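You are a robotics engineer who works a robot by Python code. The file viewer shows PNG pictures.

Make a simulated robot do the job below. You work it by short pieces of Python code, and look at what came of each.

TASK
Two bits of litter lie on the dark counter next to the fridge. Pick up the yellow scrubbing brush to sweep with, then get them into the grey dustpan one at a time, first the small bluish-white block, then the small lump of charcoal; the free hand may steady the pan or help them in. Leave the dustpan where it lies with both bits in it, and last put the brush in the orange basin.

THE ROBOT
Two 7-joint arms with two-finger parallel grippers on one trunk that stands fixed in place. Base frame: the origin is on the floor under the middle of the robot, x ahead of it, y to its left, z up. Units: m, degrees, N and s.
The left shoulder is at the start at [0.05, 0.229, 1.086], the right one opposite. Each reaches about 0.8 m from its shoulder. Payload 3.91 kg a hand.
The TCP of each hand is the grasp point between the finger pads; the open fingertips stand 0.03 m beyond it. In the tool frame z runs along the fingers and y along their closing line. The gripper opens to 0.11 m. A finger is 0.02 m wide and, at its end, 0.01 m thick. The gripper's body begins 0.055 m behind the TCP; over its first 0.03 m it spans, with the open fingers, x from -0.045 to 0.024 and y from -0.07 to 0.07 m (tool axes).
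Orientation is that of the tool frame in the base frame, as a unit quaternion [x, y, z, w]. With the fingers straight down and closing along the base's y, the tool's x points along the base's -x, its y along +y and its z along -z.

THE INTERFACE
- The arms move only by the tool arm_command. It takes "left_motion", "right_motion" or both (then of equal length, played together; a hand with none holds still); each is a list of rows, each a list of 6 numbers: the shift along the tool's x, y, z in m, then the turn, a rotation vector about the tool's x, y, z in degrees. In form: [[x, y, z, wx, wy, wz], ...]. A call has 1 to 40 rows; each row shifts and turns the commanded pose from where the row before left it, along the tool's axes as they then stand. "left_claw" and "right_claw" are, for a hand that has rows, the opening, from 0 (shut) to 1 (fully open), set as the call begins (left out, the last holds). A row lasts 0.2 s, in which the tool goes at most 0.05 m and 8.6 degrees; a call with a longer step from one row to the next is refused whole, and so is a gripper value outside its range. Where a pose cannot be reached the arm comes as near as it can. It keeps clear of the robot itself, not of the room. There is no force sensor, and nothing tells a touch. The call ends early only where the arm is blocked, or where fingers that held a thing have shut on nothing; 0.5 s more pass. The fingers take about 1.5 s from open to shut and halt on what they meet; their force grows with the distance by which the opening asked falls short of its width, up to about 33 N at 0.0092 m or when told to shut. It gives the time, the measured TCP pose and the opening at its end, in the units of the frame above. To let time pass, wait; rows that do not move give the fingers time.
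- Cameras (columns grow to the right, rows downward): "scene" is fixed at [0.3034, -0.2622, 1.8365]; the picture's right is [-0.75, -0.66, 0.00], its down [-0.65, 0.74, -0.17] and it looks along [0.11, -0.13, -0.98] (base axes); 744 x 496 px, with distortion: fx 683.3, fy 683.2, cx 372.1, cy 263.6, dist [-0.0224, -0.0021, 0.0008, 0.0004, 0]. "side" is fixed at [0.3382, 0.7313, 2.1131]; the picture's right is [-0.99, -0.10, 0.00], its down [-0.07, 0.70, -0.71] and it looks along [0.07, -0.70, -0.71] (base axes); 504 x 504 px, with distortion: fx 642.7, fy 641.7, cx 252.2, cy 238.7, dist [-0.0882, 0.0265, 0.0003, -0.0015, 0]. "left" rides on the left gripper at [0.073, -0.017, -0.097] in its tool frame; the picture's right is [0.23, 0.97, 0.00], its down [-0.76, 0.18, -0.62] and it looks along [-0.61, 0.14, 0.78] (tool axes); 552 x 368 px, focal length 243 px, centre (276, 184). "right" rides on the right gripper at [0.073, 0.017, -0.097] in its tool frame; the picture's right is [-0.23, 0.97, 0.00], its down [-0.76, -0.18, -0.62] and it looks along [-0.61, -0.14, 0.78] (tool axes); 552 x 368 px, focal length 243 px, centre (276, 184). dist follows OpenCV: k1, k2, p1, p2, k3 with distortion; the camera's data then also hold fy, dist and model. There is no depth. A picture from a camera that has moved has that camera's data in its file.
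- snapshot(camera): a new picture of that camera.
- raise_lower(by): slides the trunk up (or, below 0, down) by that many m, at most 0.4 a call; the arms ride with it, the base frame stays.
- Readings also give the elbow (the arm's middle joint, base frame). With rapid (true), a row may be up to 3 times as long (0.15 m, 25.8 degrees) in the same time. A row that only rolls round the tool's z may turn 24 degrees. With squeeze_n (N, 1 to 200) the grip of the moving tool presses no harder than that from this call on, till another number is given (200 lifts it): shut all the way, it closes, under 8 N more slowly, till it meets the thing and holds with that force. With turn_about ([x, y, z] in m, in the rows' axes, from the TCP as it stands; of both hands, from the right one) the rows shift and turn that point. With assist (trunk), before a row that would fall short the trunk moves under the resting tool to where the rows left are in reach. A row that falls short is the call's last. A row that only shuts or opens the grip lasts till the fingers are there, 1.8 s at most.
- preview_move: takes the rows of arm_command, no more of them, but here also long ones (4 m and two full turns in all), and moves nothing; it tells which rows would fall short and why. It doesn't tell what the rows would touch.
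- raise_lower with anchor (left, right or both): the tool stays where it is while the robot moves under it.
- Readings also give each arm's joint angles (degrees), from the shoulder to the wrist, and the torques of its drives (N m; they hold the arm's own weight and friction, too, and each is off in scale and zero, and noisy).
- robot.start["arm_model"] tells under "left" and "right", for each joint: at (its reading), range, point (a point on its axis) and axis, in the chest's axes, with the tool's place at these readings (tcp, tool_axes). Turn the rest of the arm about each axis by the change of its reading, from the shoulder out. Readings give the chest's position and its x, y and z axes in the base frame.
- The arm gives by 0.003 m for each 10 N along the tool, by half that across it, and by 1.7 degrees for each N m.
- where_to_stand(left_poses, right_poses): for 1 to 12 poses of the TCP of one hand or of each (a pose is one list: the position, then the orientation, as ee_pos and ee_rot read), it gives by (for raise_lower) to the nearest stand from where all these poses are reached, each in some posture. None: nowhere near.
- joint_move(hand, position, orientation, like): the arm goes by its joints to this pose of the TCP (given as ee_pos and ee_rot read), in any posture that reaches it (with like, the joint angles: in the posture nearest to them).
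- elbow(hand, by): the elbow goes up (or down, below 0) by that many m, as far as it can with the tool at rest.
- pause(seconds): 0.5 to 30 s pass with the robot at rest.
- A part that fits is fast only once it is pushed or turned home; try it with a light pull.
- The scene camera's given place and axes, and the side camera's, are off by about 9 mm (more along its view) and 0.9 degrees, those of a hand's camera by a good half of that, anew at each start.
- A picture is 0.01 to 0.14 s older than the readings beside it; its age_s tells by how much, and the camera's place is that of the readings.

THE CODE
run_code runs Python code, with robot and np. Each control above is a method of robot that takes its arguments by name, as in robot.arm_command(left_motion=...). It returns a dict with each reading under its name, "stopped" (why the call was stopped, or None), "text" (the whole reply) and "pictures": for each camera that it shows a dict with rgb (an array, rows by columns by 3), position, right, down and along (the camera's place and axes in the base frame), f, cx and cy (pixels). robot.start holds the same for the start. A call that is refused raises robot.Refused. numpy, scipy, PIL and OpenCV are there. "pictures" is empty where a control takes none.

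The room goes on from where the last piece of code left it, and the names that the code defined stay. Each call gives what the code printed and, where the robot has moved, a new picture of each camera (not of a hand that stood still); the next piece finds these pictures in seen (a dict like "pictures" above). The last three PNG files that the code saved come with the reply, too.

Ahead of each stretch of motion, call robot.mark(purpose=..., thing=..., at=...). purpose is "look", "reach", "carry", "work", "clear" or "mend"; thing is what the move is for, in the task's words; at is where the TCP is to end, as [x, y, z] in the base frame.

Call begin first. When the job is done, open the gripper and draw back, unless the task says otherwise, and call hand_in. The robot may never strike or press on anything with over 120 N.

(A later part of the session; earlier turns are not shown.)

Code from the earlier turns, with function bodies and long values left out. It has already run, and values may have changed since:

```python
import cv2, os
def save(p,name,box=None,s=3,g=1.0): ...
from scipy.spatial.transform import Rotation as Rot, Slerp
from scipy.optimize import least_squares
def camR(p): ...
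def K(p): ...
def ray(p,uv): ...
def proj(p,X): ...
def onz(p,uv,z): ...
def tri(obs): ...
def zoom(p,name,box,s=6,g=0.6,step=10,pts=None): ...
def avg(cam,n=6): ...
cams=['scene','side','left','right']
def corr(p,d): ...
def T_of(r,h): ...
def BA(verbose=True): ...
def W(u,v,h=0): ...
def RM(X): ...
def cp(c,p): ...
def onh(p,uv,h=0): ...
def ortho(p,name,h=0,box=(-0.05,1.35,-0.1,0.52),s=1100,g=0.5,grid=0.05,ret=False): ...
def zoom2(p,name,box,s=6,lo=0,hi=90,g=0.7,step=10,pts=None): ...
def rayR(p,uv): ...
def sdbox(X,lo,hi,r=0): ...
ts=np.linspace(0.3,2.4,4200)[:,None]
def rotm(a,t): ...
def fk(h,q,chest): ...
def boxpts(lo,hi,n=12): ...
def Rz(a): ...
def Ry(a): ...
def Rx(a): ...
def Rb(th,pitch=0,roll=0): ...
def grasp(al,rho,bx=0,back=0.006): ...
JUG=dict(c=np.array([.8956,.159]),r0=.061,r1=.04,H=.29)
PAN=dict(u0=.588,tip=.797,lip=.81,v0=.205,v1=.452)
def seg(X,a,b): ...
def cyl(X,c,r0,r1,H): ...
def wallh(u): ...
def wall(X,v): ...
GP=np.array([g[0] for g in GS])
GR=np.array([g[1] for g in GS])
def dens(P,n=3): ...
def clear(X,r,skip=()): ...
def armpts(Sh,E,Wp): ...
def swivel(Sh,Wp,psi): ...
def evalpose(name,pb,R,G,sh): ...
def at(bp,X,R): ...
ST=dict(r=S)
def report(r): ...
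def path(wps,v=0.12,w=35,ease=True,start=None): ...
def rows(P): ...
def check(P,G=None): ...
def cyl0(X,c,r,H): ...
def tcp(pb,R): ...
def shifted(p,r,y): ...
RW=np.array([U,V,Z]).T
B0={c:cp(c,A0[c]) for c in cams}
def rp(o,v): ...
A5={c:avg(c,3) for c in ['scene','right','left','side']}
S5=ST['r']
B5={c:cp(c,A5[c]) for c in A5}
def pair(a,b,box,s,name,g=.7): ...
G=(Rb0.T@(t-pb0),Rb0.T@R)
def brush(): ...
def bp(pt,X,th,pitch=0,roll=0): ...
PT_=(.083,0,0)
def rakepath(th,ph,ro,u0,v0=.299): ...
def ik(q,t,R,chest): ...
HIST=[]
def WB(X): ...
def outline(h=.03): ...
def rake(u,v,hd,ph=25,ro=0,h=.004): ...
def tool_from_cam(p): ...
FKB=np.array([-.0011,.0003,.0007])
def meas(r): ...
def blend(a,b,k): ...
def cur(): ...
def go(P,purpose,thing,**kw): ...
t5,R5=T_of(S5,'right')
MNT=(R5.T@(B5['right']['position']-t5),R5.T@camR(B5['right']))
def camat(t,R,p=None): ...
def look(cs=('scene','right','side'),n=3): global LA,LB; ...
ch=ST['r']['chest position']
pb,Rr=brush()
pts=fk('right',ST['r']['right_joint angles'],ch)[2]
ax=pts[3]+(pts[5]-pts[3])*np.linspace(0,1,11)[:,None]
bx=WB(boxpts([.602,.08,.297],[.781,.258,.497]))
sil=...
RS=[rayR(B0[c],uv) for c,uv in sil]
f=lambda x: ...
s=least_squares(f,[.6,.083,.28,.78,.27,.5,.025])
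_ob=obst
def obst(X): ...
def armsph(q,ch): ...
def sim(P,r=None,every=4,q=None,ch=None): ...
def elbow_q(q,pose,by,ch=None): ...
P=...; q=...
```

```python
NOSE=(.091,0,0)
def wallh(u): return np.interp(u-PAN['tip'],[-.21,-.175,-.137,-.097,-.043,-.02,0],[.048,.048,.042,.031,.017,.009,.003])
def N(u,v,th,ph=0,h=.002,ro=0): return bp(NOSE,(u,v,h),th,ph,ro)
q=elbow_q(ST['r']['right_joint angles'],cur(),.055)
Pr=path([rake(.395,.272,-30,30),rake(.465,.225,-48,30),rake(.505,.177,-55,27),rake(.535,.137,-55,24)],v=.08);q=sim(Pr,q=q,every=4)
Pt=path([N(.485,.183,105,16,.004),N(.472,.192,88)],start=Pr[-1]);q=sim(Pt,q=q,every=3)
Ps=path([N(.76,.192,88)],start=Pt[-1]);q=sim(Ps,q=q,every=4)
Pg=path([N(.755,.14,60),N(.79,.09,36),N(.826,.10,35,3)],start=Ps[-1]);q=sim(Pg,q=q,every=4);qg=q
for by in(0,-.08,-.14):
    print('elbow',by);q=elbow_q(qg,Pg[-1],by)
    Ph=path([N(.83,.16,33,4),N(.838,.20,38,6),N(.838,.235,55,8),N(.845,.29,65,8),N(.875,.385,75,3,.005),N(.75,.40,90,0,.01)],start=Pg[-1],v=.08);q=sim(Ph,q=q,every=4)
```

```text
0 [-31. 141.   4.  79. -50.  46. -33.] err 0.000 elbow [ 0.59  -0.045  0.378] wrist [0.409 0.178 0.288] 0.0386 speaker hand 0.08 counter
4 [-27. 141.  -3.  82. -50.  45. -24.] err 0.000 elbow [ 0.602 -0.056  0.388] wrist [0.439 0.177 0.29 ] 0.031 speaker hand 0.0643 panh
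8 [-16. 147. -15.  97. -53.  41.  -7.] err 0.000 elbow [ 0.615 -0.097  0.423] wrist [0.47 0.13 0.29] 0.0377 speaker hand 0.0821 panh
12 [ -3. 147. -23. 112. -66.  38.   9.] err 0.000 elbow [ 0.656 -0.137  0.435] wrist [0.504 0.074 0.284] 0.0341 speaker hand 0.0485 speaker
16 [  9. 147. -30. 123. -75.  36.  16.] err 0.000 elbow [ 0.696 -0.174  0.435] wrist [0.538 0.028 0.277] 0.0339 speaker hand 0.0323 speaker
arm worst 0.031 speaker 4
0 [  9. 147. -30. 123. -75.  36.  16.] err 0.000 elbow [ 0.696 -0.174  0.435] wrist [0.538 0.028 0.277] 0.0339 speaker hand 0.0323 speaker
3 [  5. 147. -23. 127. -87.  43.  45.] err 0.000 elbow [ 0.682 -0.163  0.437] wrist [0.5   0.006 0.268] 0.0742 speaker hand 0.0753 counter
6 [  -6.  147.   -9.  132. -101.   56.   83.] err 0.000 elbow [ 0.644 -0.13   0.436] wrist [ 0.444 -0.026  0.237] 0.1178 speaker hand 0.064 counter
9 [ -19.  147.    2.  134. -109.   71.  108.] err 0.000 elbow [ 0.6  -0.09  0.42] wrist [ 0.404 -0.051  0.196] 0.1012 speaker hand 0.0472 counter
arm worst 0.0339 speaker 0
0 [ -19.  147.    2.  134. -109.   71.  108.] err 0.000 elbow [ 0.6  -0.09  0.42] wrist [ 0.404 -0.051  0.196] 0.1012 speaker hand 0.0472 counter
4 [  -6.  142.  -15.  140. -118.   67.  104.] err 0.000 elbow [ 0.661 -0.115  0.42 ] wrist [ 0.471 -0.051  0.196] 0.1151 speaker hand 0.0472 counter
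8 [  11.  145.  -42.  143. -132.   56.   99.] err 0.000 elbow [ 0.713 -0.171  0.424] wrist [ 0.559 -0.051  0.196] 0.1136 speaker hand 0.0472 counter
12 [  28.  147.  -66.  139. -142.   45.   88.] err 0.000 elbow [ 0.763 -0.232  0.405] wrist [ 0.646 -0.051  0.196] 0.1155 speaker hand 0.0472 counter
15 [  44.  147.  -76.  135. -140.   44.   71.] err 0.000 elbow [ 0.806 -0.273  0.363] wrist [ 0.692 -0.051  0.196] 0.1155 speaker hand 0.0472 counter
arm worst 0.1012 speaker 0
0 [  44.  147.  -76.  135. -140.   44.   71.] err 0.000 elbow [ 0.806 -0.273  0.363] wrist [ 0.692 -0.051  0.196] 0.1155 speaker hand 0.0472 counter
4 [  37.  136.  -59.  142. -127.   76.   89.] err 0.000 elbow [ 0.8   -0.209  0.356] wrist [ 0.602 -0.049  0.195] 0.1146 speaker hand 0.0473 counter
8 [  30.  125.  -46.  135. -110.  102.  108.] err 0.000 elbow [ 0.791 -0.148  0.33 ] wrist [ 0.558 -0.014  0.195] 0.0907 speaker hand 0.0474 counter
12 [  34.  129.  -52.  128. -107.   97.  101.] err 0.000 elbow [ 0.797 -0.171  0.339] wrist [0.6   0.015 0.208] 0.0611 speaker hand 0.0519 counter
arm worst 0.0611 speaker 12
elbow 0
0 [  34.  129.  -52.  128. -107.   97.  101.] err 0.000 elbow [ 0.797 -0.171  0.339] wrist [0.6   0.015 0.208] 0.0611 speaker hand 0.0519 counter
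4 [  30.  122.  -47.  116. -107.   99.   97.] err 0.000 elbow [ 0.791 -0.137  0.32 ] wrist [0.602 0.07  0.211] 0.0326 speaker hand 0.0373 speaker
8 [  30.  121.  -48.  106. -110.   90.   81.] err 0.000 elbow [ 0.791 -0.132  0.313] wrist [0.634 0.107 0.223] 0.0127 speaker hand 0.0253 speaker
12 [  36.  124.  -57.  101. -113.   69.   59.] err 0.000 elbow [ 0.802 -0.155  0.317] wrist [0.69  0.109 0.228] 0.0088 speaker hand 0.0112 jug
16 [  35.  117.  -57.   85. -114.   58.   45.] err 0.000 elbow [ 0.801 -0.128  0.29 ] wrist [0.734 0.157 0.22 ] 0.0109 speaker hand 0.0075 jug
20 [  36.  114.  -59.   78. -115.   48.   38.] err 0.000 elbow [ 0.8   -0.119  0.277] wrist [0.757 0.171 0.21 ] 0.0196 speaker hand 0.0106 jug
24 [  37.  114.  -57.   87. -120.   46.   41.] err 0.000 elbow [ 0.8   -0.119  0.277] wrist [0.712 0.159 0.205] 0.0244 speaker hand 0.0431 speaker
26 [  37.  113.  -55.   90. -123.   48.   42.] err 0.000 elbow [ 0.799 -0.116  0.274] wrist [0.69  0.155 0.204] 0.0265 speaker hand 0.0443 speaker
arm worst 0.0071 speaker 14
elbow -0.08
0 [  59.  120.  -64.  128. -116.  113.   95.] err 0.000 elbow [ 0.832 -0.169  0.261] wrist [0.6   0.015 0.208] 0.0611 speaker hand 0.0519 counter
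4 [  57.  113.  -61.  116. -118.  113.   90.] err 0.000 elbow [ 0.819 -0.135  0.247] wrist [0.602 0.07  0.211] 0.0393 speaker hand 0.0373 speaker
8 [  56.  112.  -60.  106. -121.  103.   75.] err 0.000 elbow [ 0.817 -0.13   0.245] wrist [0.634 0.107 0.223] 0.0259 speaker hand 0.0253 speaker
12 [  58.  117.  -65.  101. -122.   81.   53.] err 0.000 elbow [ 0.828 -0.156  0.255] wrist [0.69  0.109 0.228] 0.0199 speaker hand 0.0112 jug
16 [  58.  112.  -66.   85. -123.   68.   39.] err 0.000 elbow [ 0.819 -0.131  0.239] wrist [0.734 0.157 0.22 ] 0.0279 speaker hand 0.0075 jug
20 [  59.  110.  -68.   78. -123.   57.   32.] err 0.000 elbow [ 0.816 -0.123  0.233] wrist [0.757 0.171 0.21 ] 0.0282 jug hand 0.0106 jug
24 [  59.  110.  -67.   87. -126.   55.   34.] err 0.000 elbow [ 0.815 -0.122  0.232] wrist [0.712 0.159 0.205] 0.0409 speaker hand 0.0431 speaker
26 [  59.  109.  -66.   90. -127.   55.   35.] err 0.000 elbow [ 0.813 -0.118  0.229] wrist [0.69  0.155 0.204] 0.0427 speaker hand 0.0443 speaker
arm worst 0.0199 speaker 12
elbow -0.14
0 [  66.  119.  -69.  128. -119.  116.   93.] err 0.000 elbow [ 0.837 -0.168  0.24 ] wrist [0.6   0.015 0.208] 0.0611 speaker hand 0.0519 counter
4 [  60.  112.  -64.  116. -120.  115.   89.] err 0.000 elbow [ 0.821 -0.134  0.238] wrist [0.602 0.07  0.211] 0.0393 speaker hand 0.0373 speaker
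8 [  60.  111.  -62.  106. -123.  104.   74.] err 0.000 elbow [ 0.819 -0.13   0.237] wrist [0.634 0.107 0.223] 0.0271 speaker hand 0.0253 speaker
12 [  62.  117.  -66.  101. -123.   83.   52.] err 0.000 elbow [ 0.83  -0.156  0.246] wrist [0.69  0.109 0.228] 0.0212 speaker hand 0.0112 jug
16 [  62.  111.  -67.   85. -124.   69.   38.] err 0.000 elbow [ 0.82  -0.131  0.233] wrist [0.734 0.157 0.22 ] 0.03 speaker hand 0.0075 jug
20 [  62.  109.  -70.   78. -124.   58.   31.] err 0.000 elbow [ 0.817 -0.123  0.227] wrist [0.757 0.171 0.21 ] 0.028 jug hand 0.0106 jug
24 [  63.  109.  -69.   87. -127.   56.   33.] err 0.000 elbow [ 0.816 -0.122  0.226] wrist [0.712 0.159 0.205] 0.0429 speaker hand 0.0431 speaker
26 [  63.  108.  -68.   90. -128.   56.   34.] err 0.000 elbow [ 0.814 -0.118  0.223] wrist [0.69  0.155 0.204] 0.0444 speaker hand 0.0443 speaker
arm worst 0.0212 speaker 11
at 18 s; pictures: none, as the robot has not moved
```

```python
robot.mark(purpose='mend',thing='yellow scrubbing brush',at=[float(a) for a in W(*cur()[0])])
r=robot.elbow(hand='right',by=0.055);ST['est']=blend(cur(),meas(r),.6);report(r);print(r['text'][-200:])
print(clear(*armsph(r['right_joint angles'],r['chest position'])[:2]))
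look(cams)
pb,Rr=brush();print('tip',pb+Rr@PT_,'th',np.degrees(np.arctan2(Rr[1,0],Rr[0,0])))
def blockpts(u,v,a,n=5): return WB(boxpts([-.0195,-.0148,0],[.0195,.0148,.016],n)@Rz(a).T+[u,v,0])
zoom(LB['side'],'c.png',(190,220,260,275),s=16,g=.7,step=5,pts=blockpts(.393,.274,-22))
```

```text
t=19.2 stop None tcp [0.3779 0.2541 0.1167] w 0.026 q [-31.8, 141.3, 4.4, 79.2, -49.4, 45.7, -33.4] elbow [ 0.5895 -0.0447  0.3785] chest h 0.183 tau [9.39, 10.36, 4.07, -5.83, -0.34, -0.41, 0.01]
ow: [0.1938, -0.4231, 1.1826]
trunk travel left (down, up): [-0.206, 0.297]
chest position: [0.0001, 0.0004, 0.987]
chest axes: [[1.0, -0.0001, -0.0001], [0.0001, 1.0, -0.0003], [0.0001, 0.0003, 1.0]]
(np.float64(0.0404), 'speaker')
tip [0.34   0.2778 0.0008] th 155.07786553852355
at 19 s; pictures: scene, side, c.png
```

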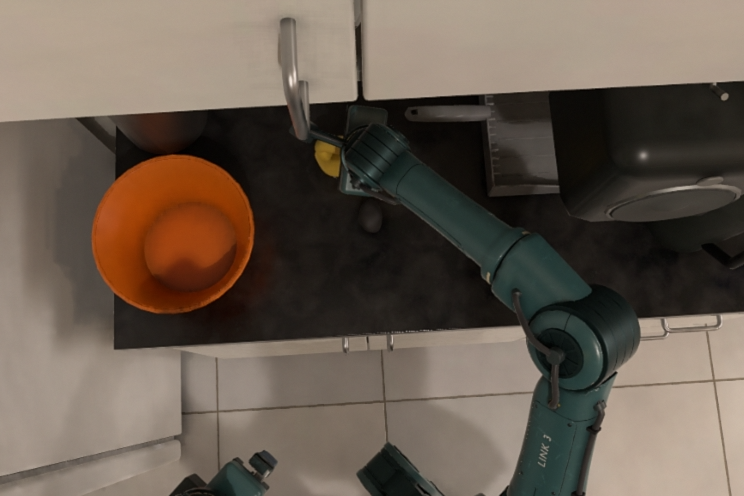

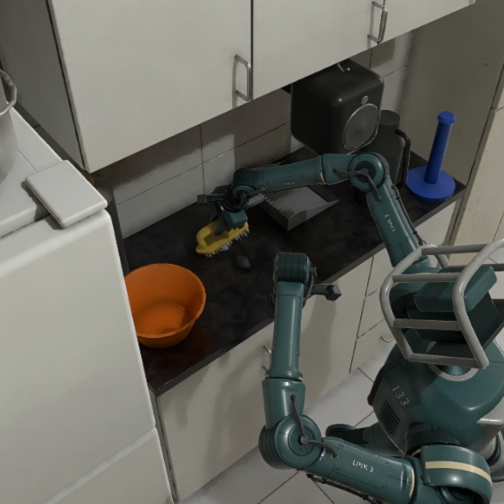

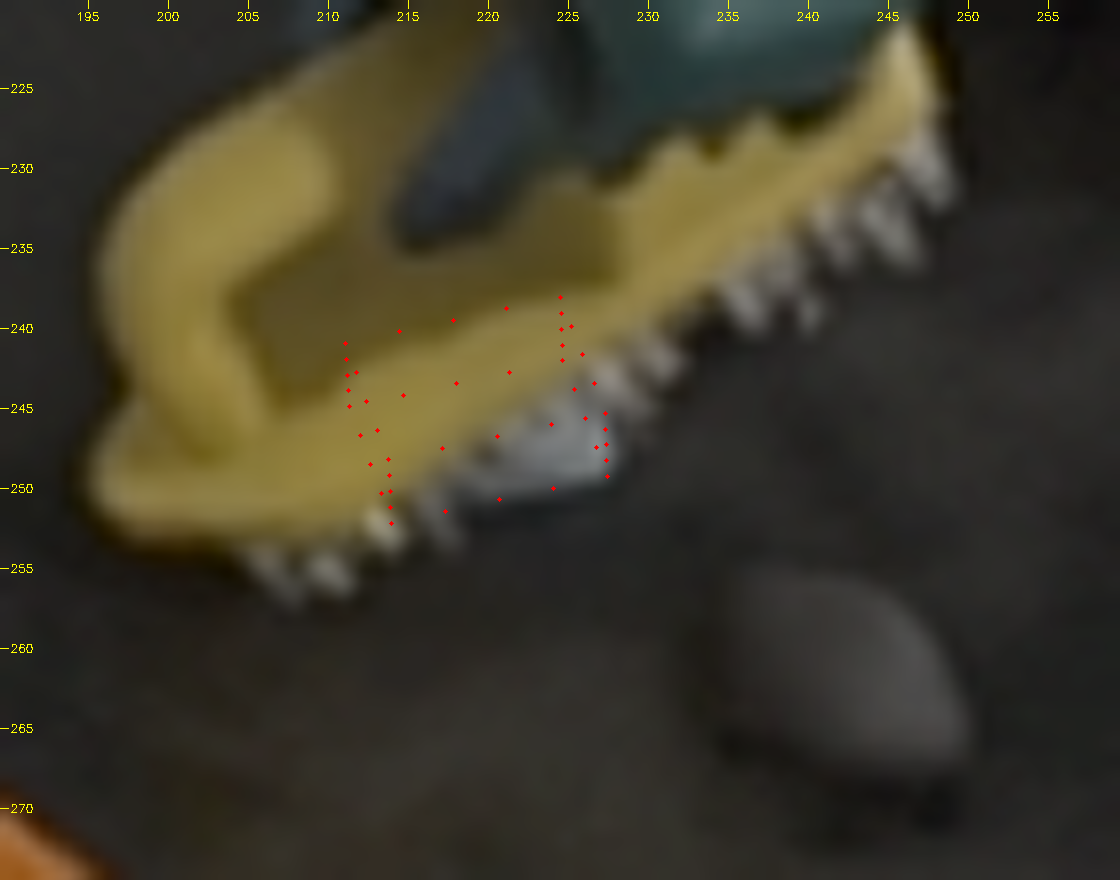

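```python
P=path([rake(.388,.275,-25,30),rake(.43,.25,-38,30),rake(.468,.217,-49,30),rake(.505,.173,-55,27),rake(.533,.137,-55,24)],v=[.05,.07,.07,.07,.07]);check(P,G);sim(P,every=4)
r=go(P,'work','small bluish-white block')
look(cams)
zoom(LB['right'],'a.png',(0,0,552,300),s=2.2,g=.7,step=20,pts=outline())
zoom(LB['side'],'c.png',(240,190,340,280),s=10,g=.7,step=5,pts=blockpts(.533,.137,-55))
```

```text
rows 19 hand (np.float64(0.0339), 'speaker') @19 brush {'counter': (-0.0005, 0)} | every row is in reach
0 [-32. 141.   4.  79. -50.  46. -33.] err 0.000 elbow [ 0.588 -0.045  0.379] wrist [0.408 0.177 0.288] 0.0398 speaker hand 0.08 counter
4 [-30. 139.   3.  78. -50.  46. -34.] err 0.000 elbow [ 0.603 -0.045  0.375] wrist [0.432 0.187 0.29 ] 0.0259 speaker hand 0.0758 panh
8 [-20. 144. -10.  91. -52.  42. -14.] err 0.000 elbow [ 0.609 -0.081  0.411] wrist [0.455 0.147 0.29 ] 0.0374 speaker hand 0.0705 panh
12 [-11. 147. -18. 104. -59.  40.   1.] err 0.000 elbow [ 0.632 -0.113  0.43 ] wrist [0.482 0.105 0.288] 0.0373 speaker hand 0.0708 speaker
16 [  1. 147. -25. 117. -70.  37.  12.] err 0.000 elbow [ 0.669 -0.15   0.438] wrist [0.515 0.055 0.282] 0.035 speaker hand 0.0404 speaker
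19 [  8. 147. -30. 123. -76.  36.  16.] err 0.000 elbow [ 0.693 -0.173  0.437] wrist [0.536 0.028 0.277] 0.0352 speaker hand 0.0339 speaker
arm worst 0.0259 speaker 4
t=23.4 stop None tcp [0.5338 0.1266 0.1155] w 0.026 q [18.7, 132.5, -26.6, 122.6, -86.3, 53.1, 19.4] elbow [ 0.7514 -0.152   0.38  ] chest h 0.181 tau [1.66, 12.18, 4.2, -2.37, 0.04, 0.58, 0.0]
miss [-0.002   0.0016  0.0017] [-0.03 -0.21 -0.13]
at 23 s; pictures: scene, right, side, a.png, c.png
```

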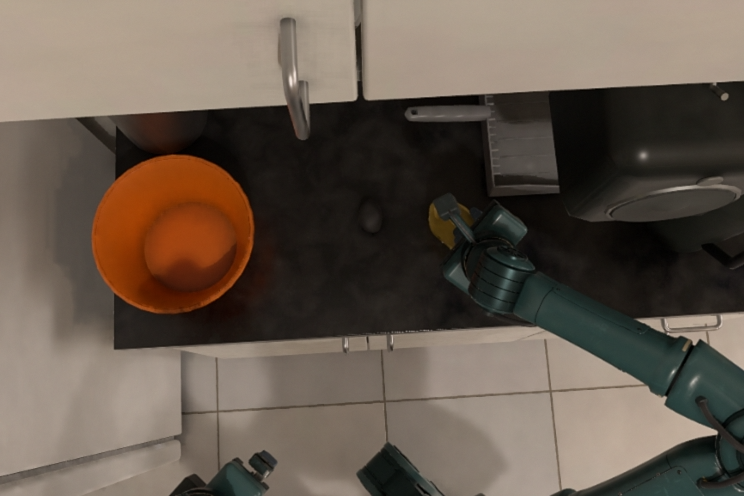

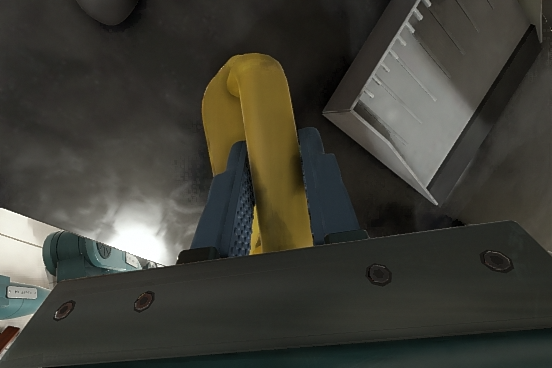

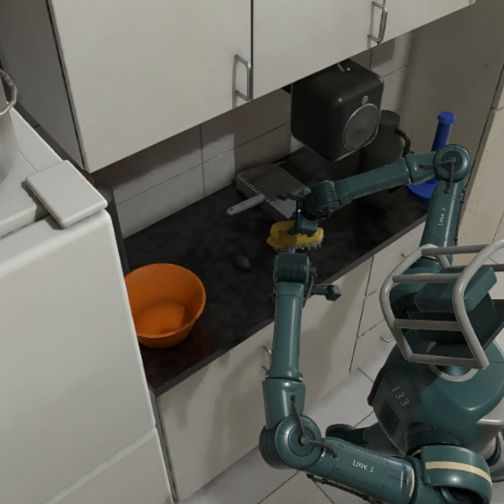

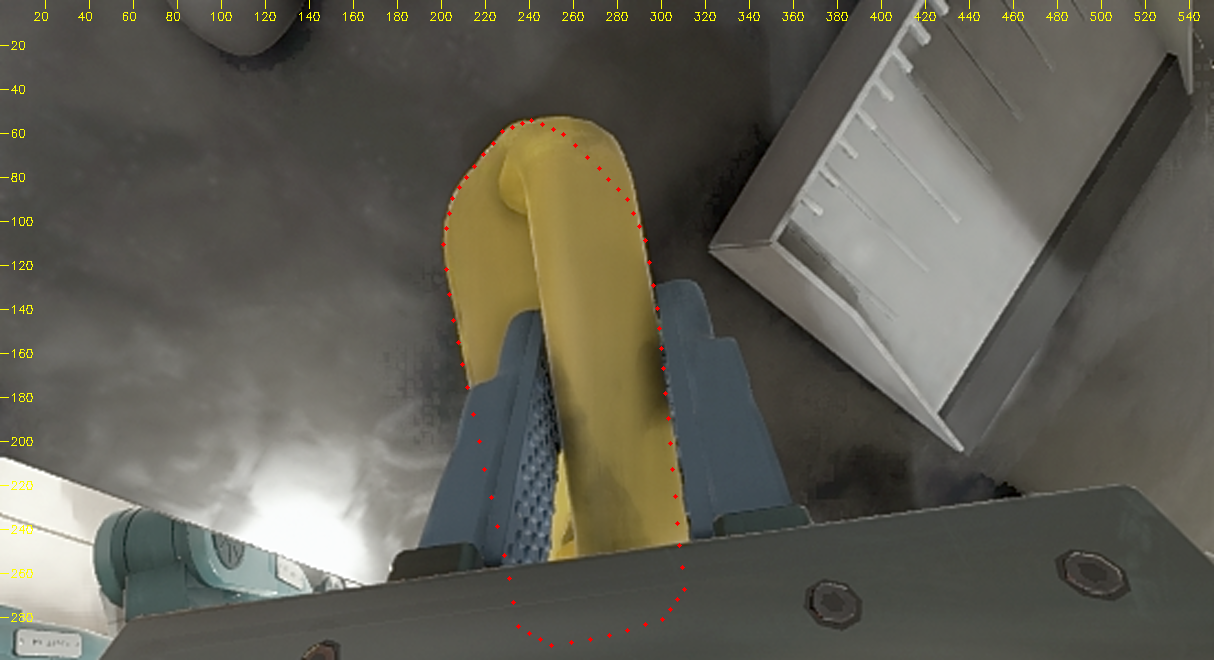

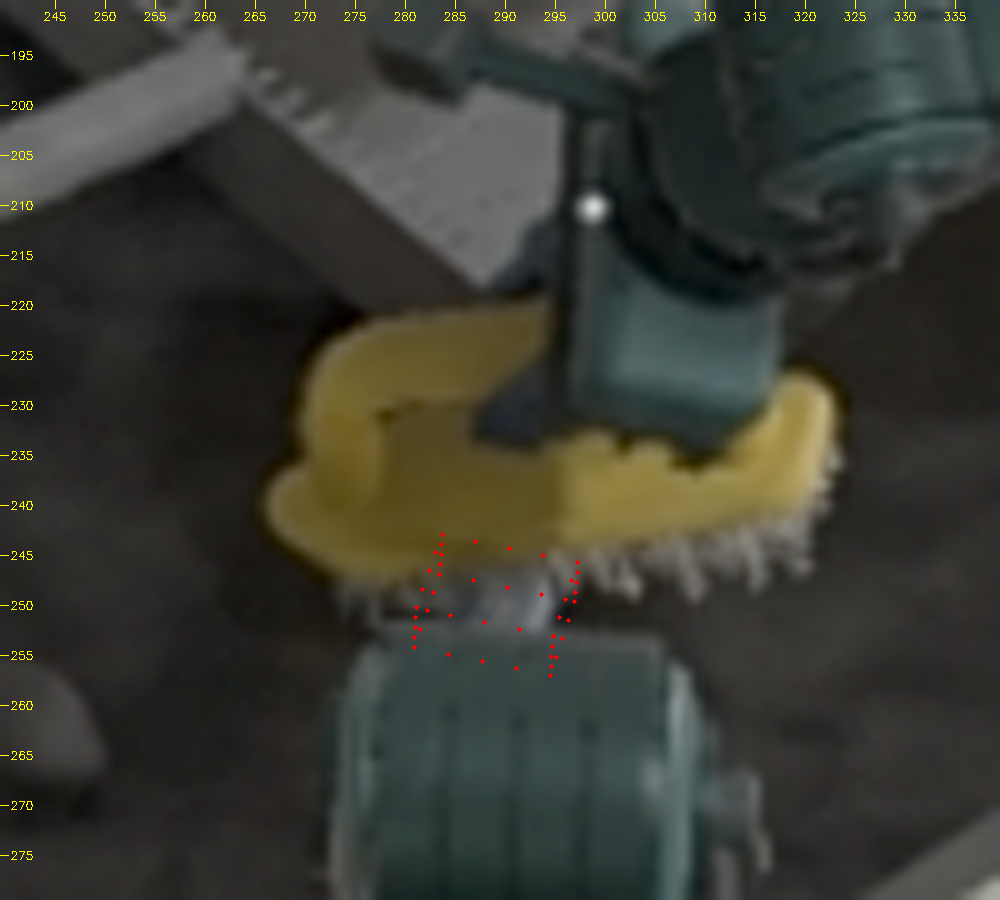

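```python
zoom2(LB['right'],'a.png',(380,130,500,240),s=10,hi=130,step=5)
ortho(LB['right'],'b.png',box=(.55,.95,.08,.5),s=2500,grid=.02)
print(onh(LB['right'],(321.5,113)))
zoom(LB['left'],'c.png',(0,0,552,368),s=2,g=.7,step=20,pts=blockpts(.533,.137,-55))
```

```text
[0.5856 0.2054 0.    ]
at 23 s; pictures: a.png, b.png, c.png
```

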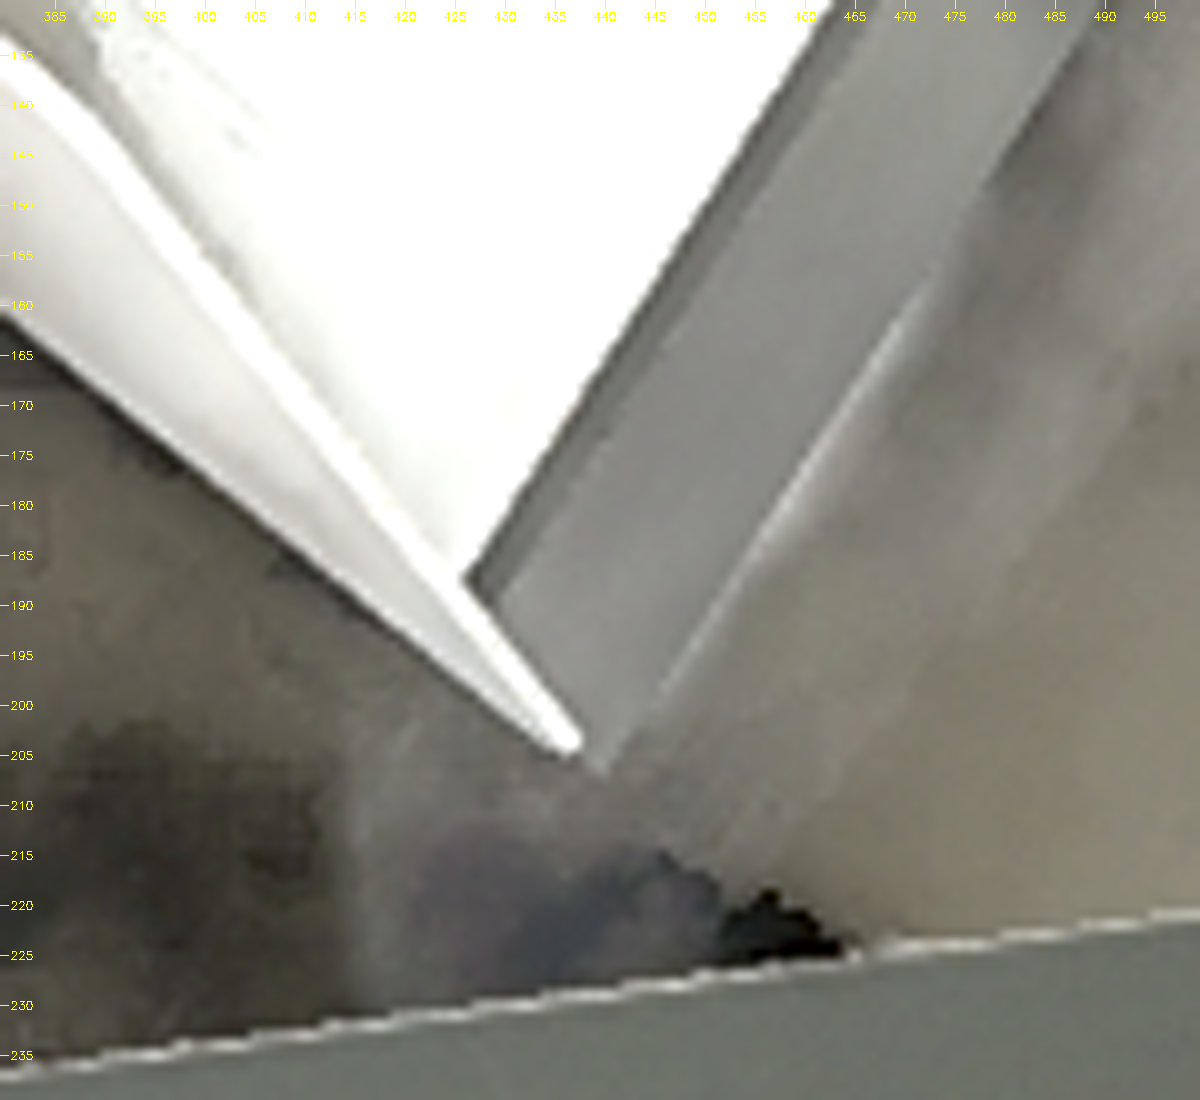

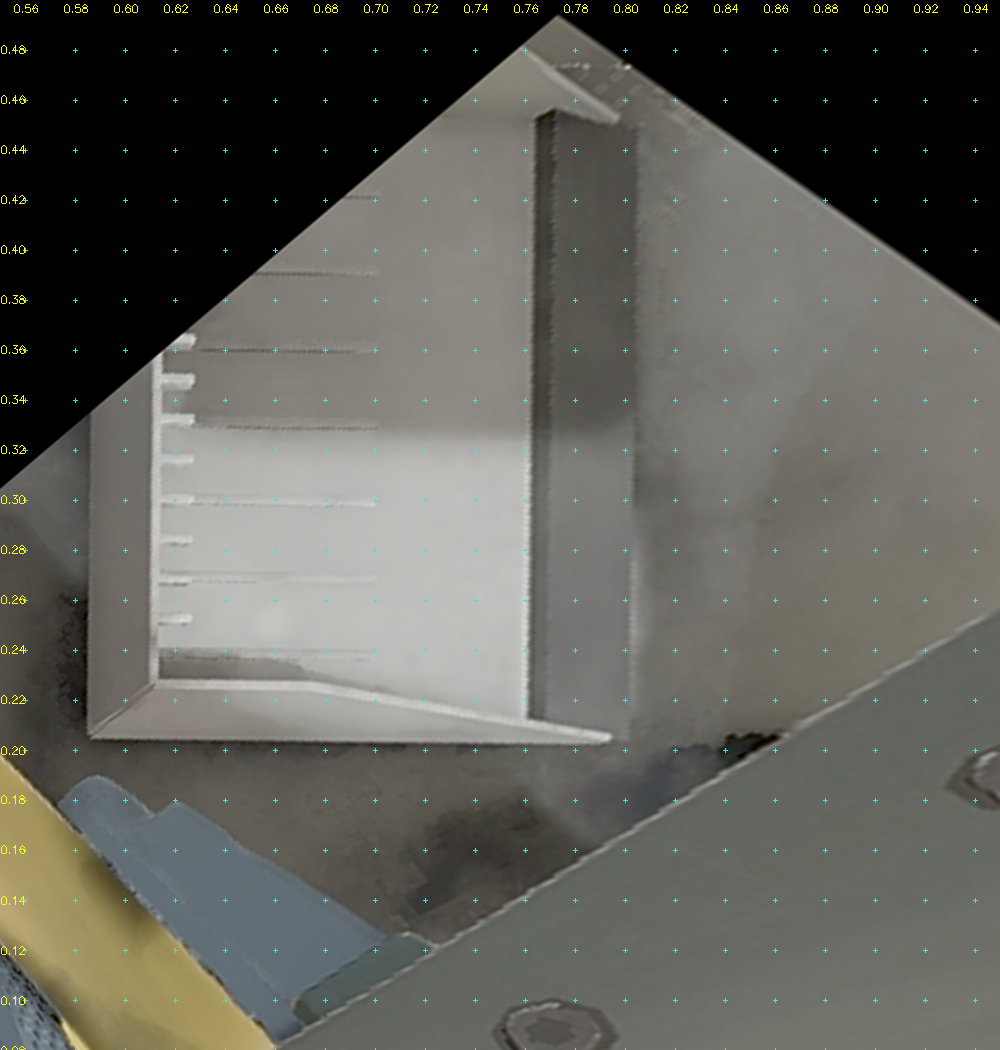

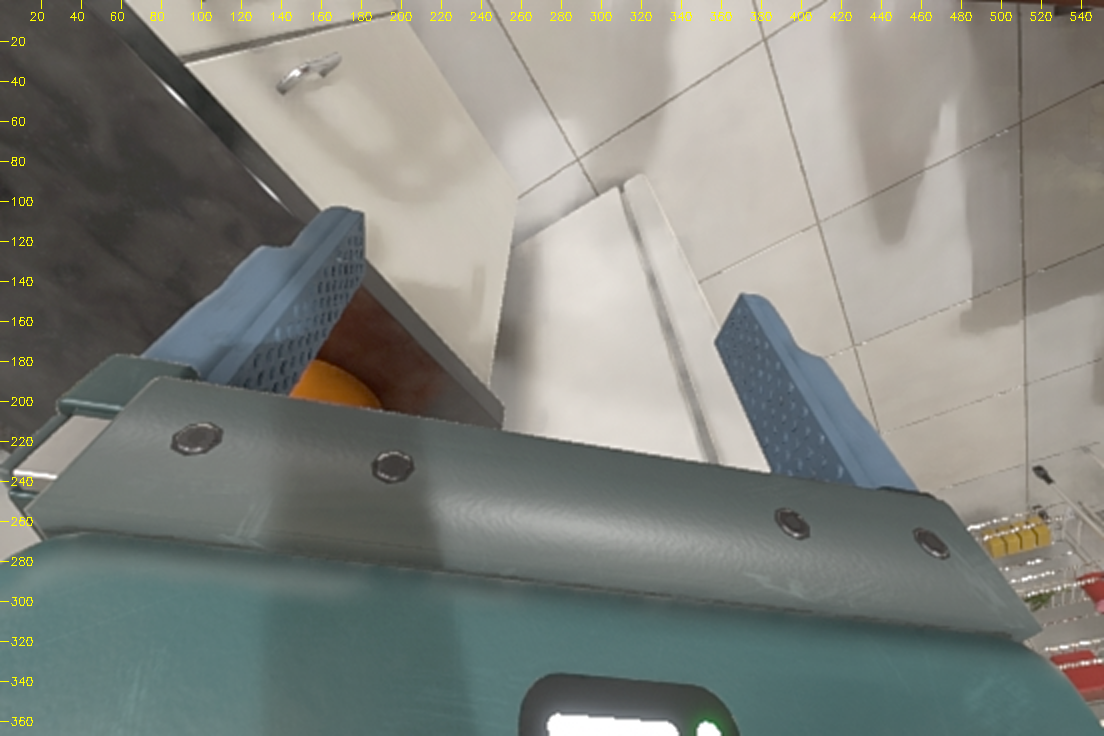

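```python
PAN.update(tip=.794,lip=.804)
BITS=dict(block=(.531,.142,-55),coal=(.4004,.1811,101.4))
_ob2=obst
def obst(X):
    d=_ob2(X)
    if 'block' in BITS: b=BITS['block'];d['block']=sdbox((X-[b[0],b[1],0])@Rz(b[2]),[-.0195,-.015,0],[.0195,.015,.016])
    if 'coal' in BITS: b=BITS['coal'];d['coal']=seg((X-[b[0],b[1],0])@Rz(b[2]),[-.011,0,.013],[.011,0,.013])-.017
    return d
Pt=path([N(.477,.188,110,20,.003),N(.469,.191,94,10,.003),N(.468,.192,88,0,.003)],v=.1);check(Pt,G)
del BITS['block']
P=Pt+path([N(.60,.192,87,0,.003)],start=Pt[-1],v=.09)[1:];check(P,G);q=sim(P,every=4)
```

```text
rows 9 hand (np.float64(0.034), 'speaker') @0 brush {'counter': (0.003, 9), 'block': (0.0001, 5), 'coal': (0.0204, 9)} | every row is in reach
rows 19 hand (np.float64(0.034), 'speaker') @0 brush {'counter': (0.003, 19), 'coal': (0.0204, 9), 'pan': (0.012, 19)} | every row is in reach
0 [ 19. 133. -27. 123. -87.  53.  20.] err 0.000 elbow [ 0.753 -0.152  0.379] wrist [0.535 0.029 0.279] 0.032 speaker hand 0.034 speaker
4 [  2. 137. -11. 126. -93.  58.  56.] err 0.000 elbow [ 0.694 -0.123  0.407] wrist [0.464 0.007 0.264] 0.0813 speaker hand 0.0737 counter
8 [ -17.  147.    1.  133. -106.   69.  103.] err 0.000 elbow [ 0.605 -0.095  0.423] wrist [ 0.404 -0.044  0.206] 0.1066 speaker hand 0.0515 counter
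12 [ -13.  144.   -5.  137. -113.   70.  106.] err 0.000 elbow [ 0.628 -0.099  0.42 ] wrist [ 0.432 -0.05   0.197] 0.1114 speaker hand 0.0482 counter
16 [  -0.  142.  -23.  141. -121.   65.  103.] err 0.000 elbow [ 0.68 -0.13  0.42] wrist [ 0.495 -0.05   0.197] 0.1136 speaker hand 0.0482 counter
19 [   6.  143.  -33.  142. -126.   61.  101.] err 0.000 elbow [ 0.699 -0.151  0.422] wrist [ 0.527 -0.049  0.197] 0.1128 speaker hand 0.0482 counter
arm worst 0.032 speaker 0
at 23 s; pictures: scene, side
```

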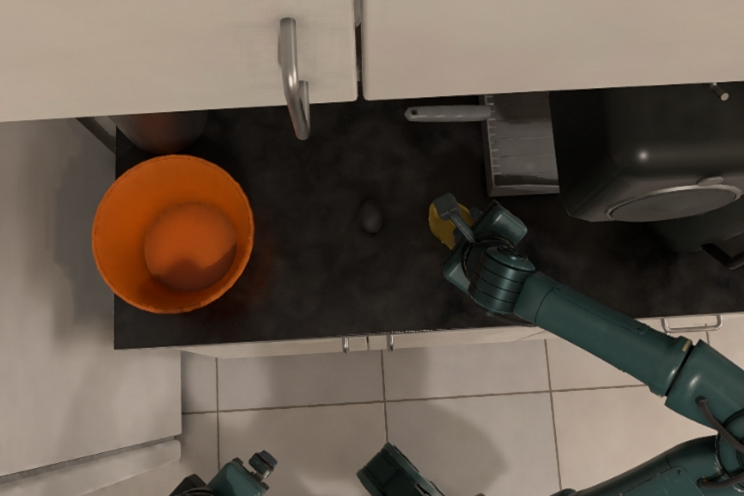

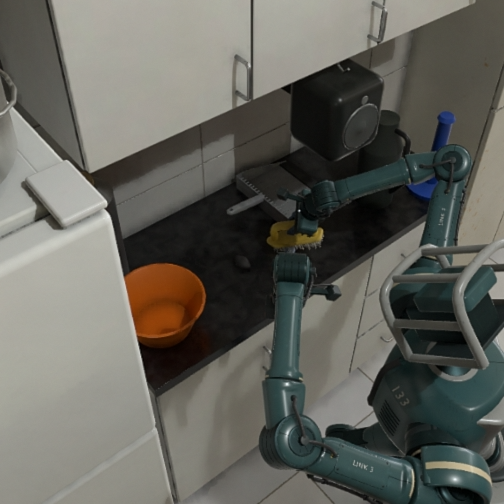

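```python
BITS['block']=(.531,.142,-55)
Pt=path([N(.472,.190,112,23,.005),N(.465,.192,95,14,.004),N(.466,.192,88,0,.003)],v=.1);check(Pt,G)
del BITS['block']
P=Pt+path([N(.57,.192,87,0,.003)],start=Pt[-1],v=.09)[1:]
r=go(P,'work','small bluish-white block')
look()
ortho(LB['scene'],'a.png',h=.016,box=(.4,.8,-.02,.26),s=2800,grid=.02)
ortho(LB['right'],'b.png',h=.0,box=(.5,.95,.02,.36),s=2800,grid=.02)
```

```text
rows 10 hand (np.float64(0.034), 'speaker') @0 brush {'counter': (0.003, 10), 'block': (0.0051, 2), 'coal': (0.0186, 10)} | every row is in reach
t=27.4 stop None tcp [0.5622 0.0846 0.079 ] w 0.026 q [9.3, 127.0, -24.0, 141.3, -124.0, 79.2, 93.3] elbow [ 0.7404 -0.1116  0.3591] chest h 0.183 tau [3.64, 13.18, 5.18, -2.86, -0.98, 0.83, -0.04]
miss [ 0.0023 -0.0022 -0.0008] [0.28 0.39 0.15]
at 27 s; pictures: scene, right, side, a.png, b.png
```

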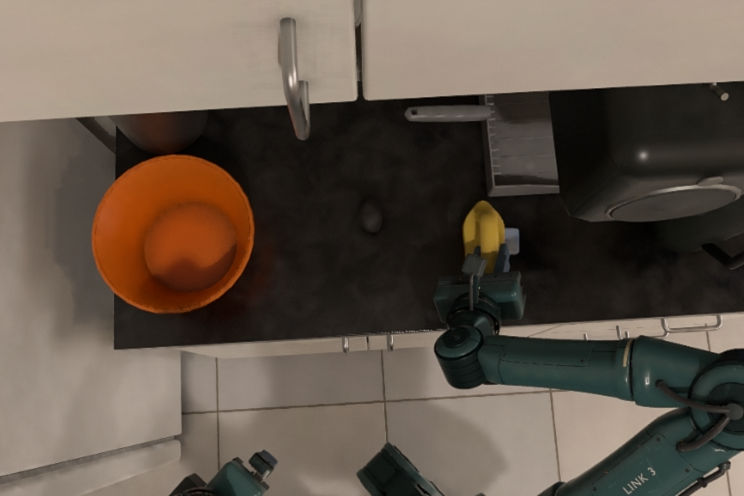

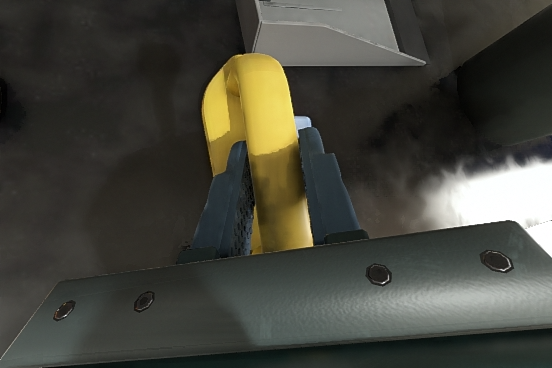

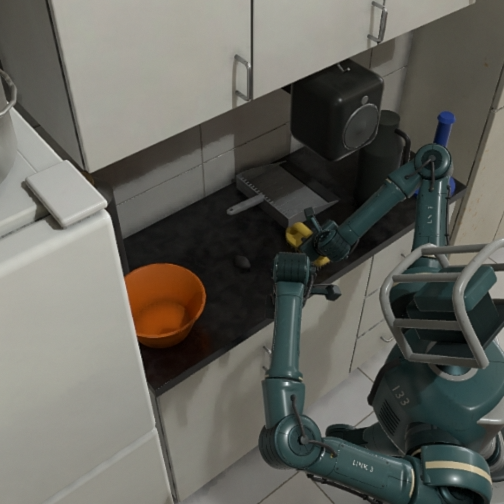

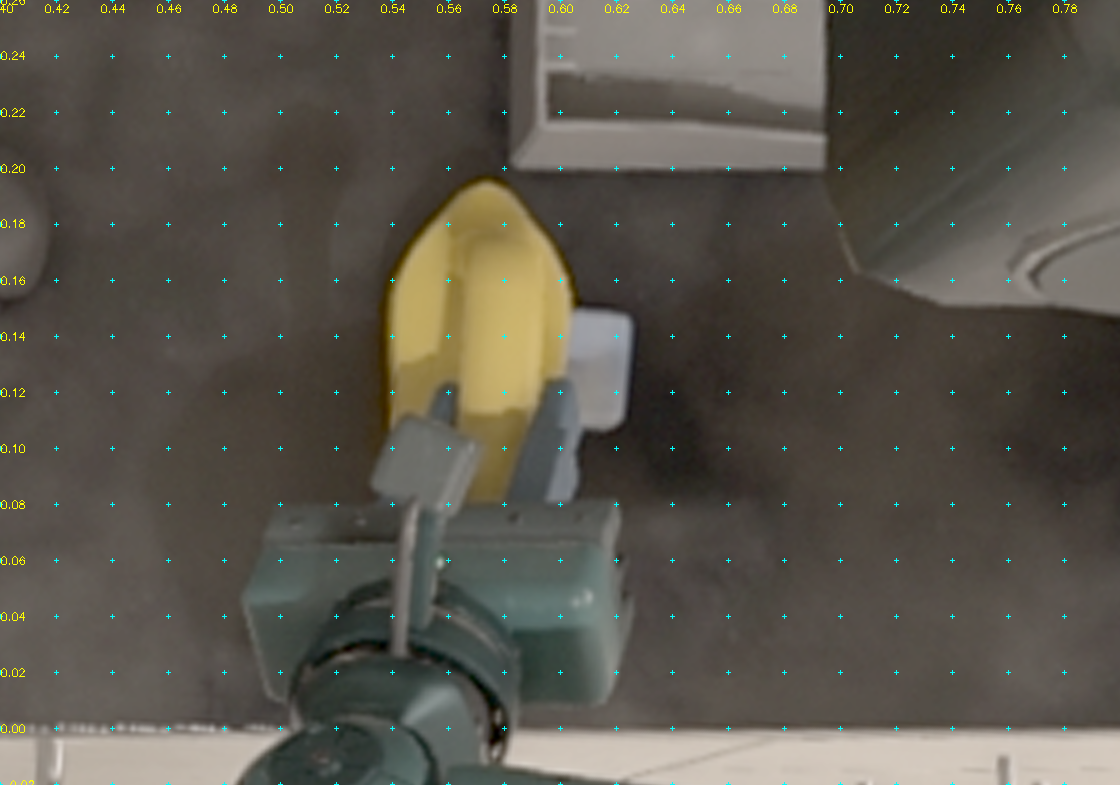

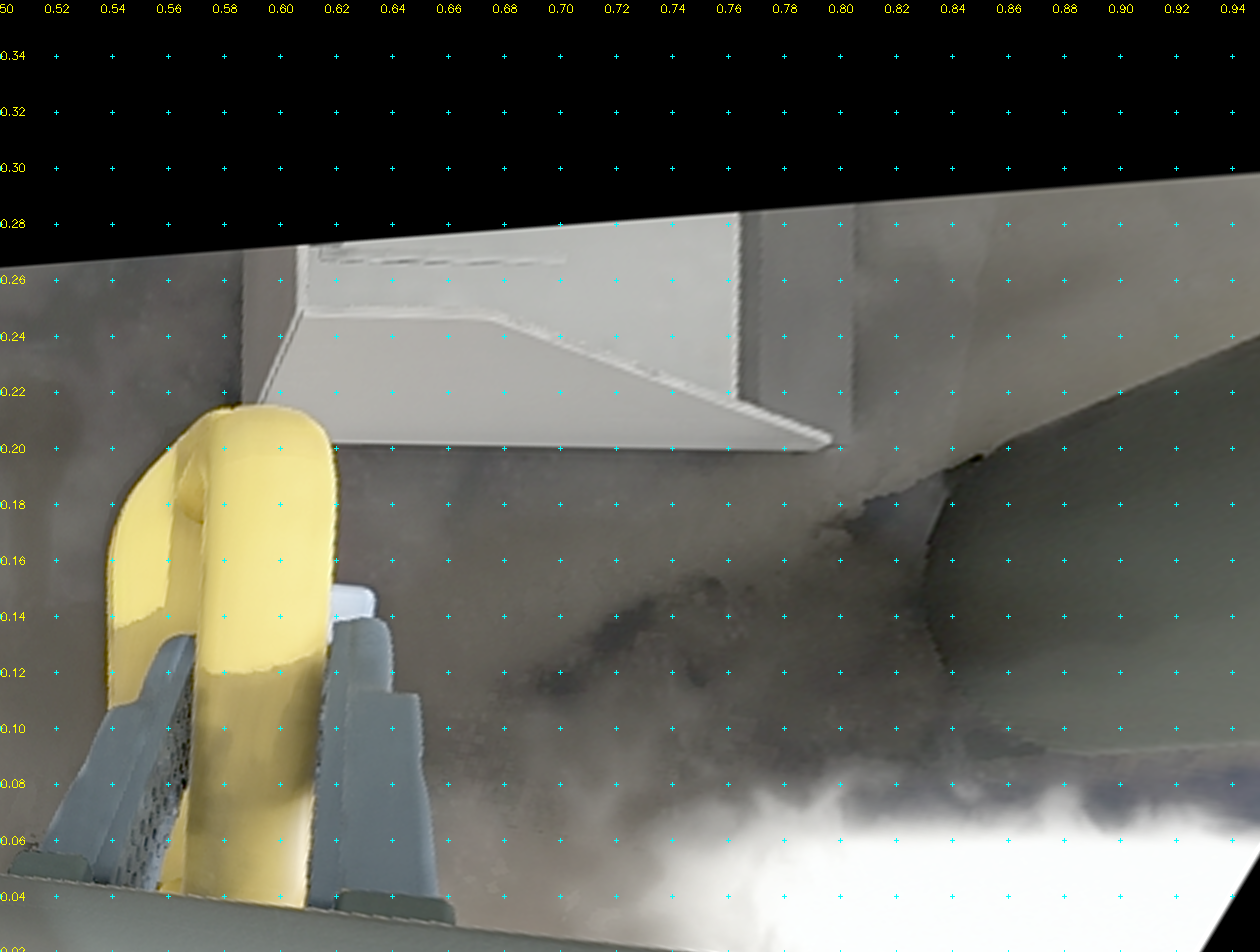

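```python
JUG.update(c=np.array([.890,.151]),r0=.06,r1=.058);PAN.update(v0=.201)
ST['cmd']=P[-1][0]+[.0016,-.0013,-.0010],P[-1][1]
_path=path
def path(wps,v=.12,w=35,ease=True,start=None): return _path(wps,v,w,ease,start or ST['cmd'])
def go(P,purpose,thing,**kw):
    robot.mark(purpose=purpose,thing=thing,at=[float(a) for a in W(*P[-1][0])])
    r=robot.arm_command(right_motion=rows(P),**kw);m=meas(r);e=m[0]-P[-1][0]
    bad=r['stopped'] or np.linalg.norm(e)>.008
    ST['cmd']=m if bad else blend(P[-1],m,.3);ST['est']=m if bad else blend(P[-1],m,.6);report(r)
    pb,Rr=brush()
    print('miss',e,np.degrees(Rot.from_matrix(m[1].T@P[-1][1]).as_rotvec()).round(2),'nose',pb+Rr@NOSE,'th %.1f'%np.degrees(np.arctan2(Rr[1,0],Rr[0,0])),'arm',*clear(*armsph(r['right_joint angles'],r['chest position'])[:2]));return r
P=path([N(.67,.192,87,0,.003),N(.775,.193,73,0,.003)],v=.1);check(P,G);sim(P,every=0)
r=go(P,'work','small bluish-white block')
look()
ortho(LB['scene'],'a.png',h=.016,box=(.62,.95,-.02,.22),s=2800,grid=.02)
ortho(LB['right'],'b.png',h=.0,box=(.66,.98,.04,.30),s=3800,grid=.02)
```

```text
rows 11 hand (np.float64(0.0472), 'counter') @0 brush {'pan': (0.0077, 8), 'counter': (0.002, 0), 'jug': (0.0358, 11)} | every row is in reach
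11 [  27.  143.  -64.  134. -132.   56.   89.] err 0.000 elbow [ 0.767 -0.213  0.397] wrist [ 0.646 -0.024  0.197] 0.0947 speaker hand 0.0482 counter
arm worst 0.0947 speaker 11
t=30.0 stop None tcp [0.7399 0.0933 0.0799] w 0.026 q [42.0, 137.8, -66.4, 133.8, -130.7, 65.8, 78.8] elbow [ 0.8079 -0.2245  0.3502] chest h 0.179 tau [-0.5, 11.0, 6.13, -3.32, -1.1, 0.65, 0.07]
miss [ 0.0002 -0.      0.0003] [0.19 0.15 0.26] nose [0.7754 0.1928 0.003 ] th 73.0 arm 0.0951 speaker
at 30 s; pictures: scene, right, side, a.png, b.png
```

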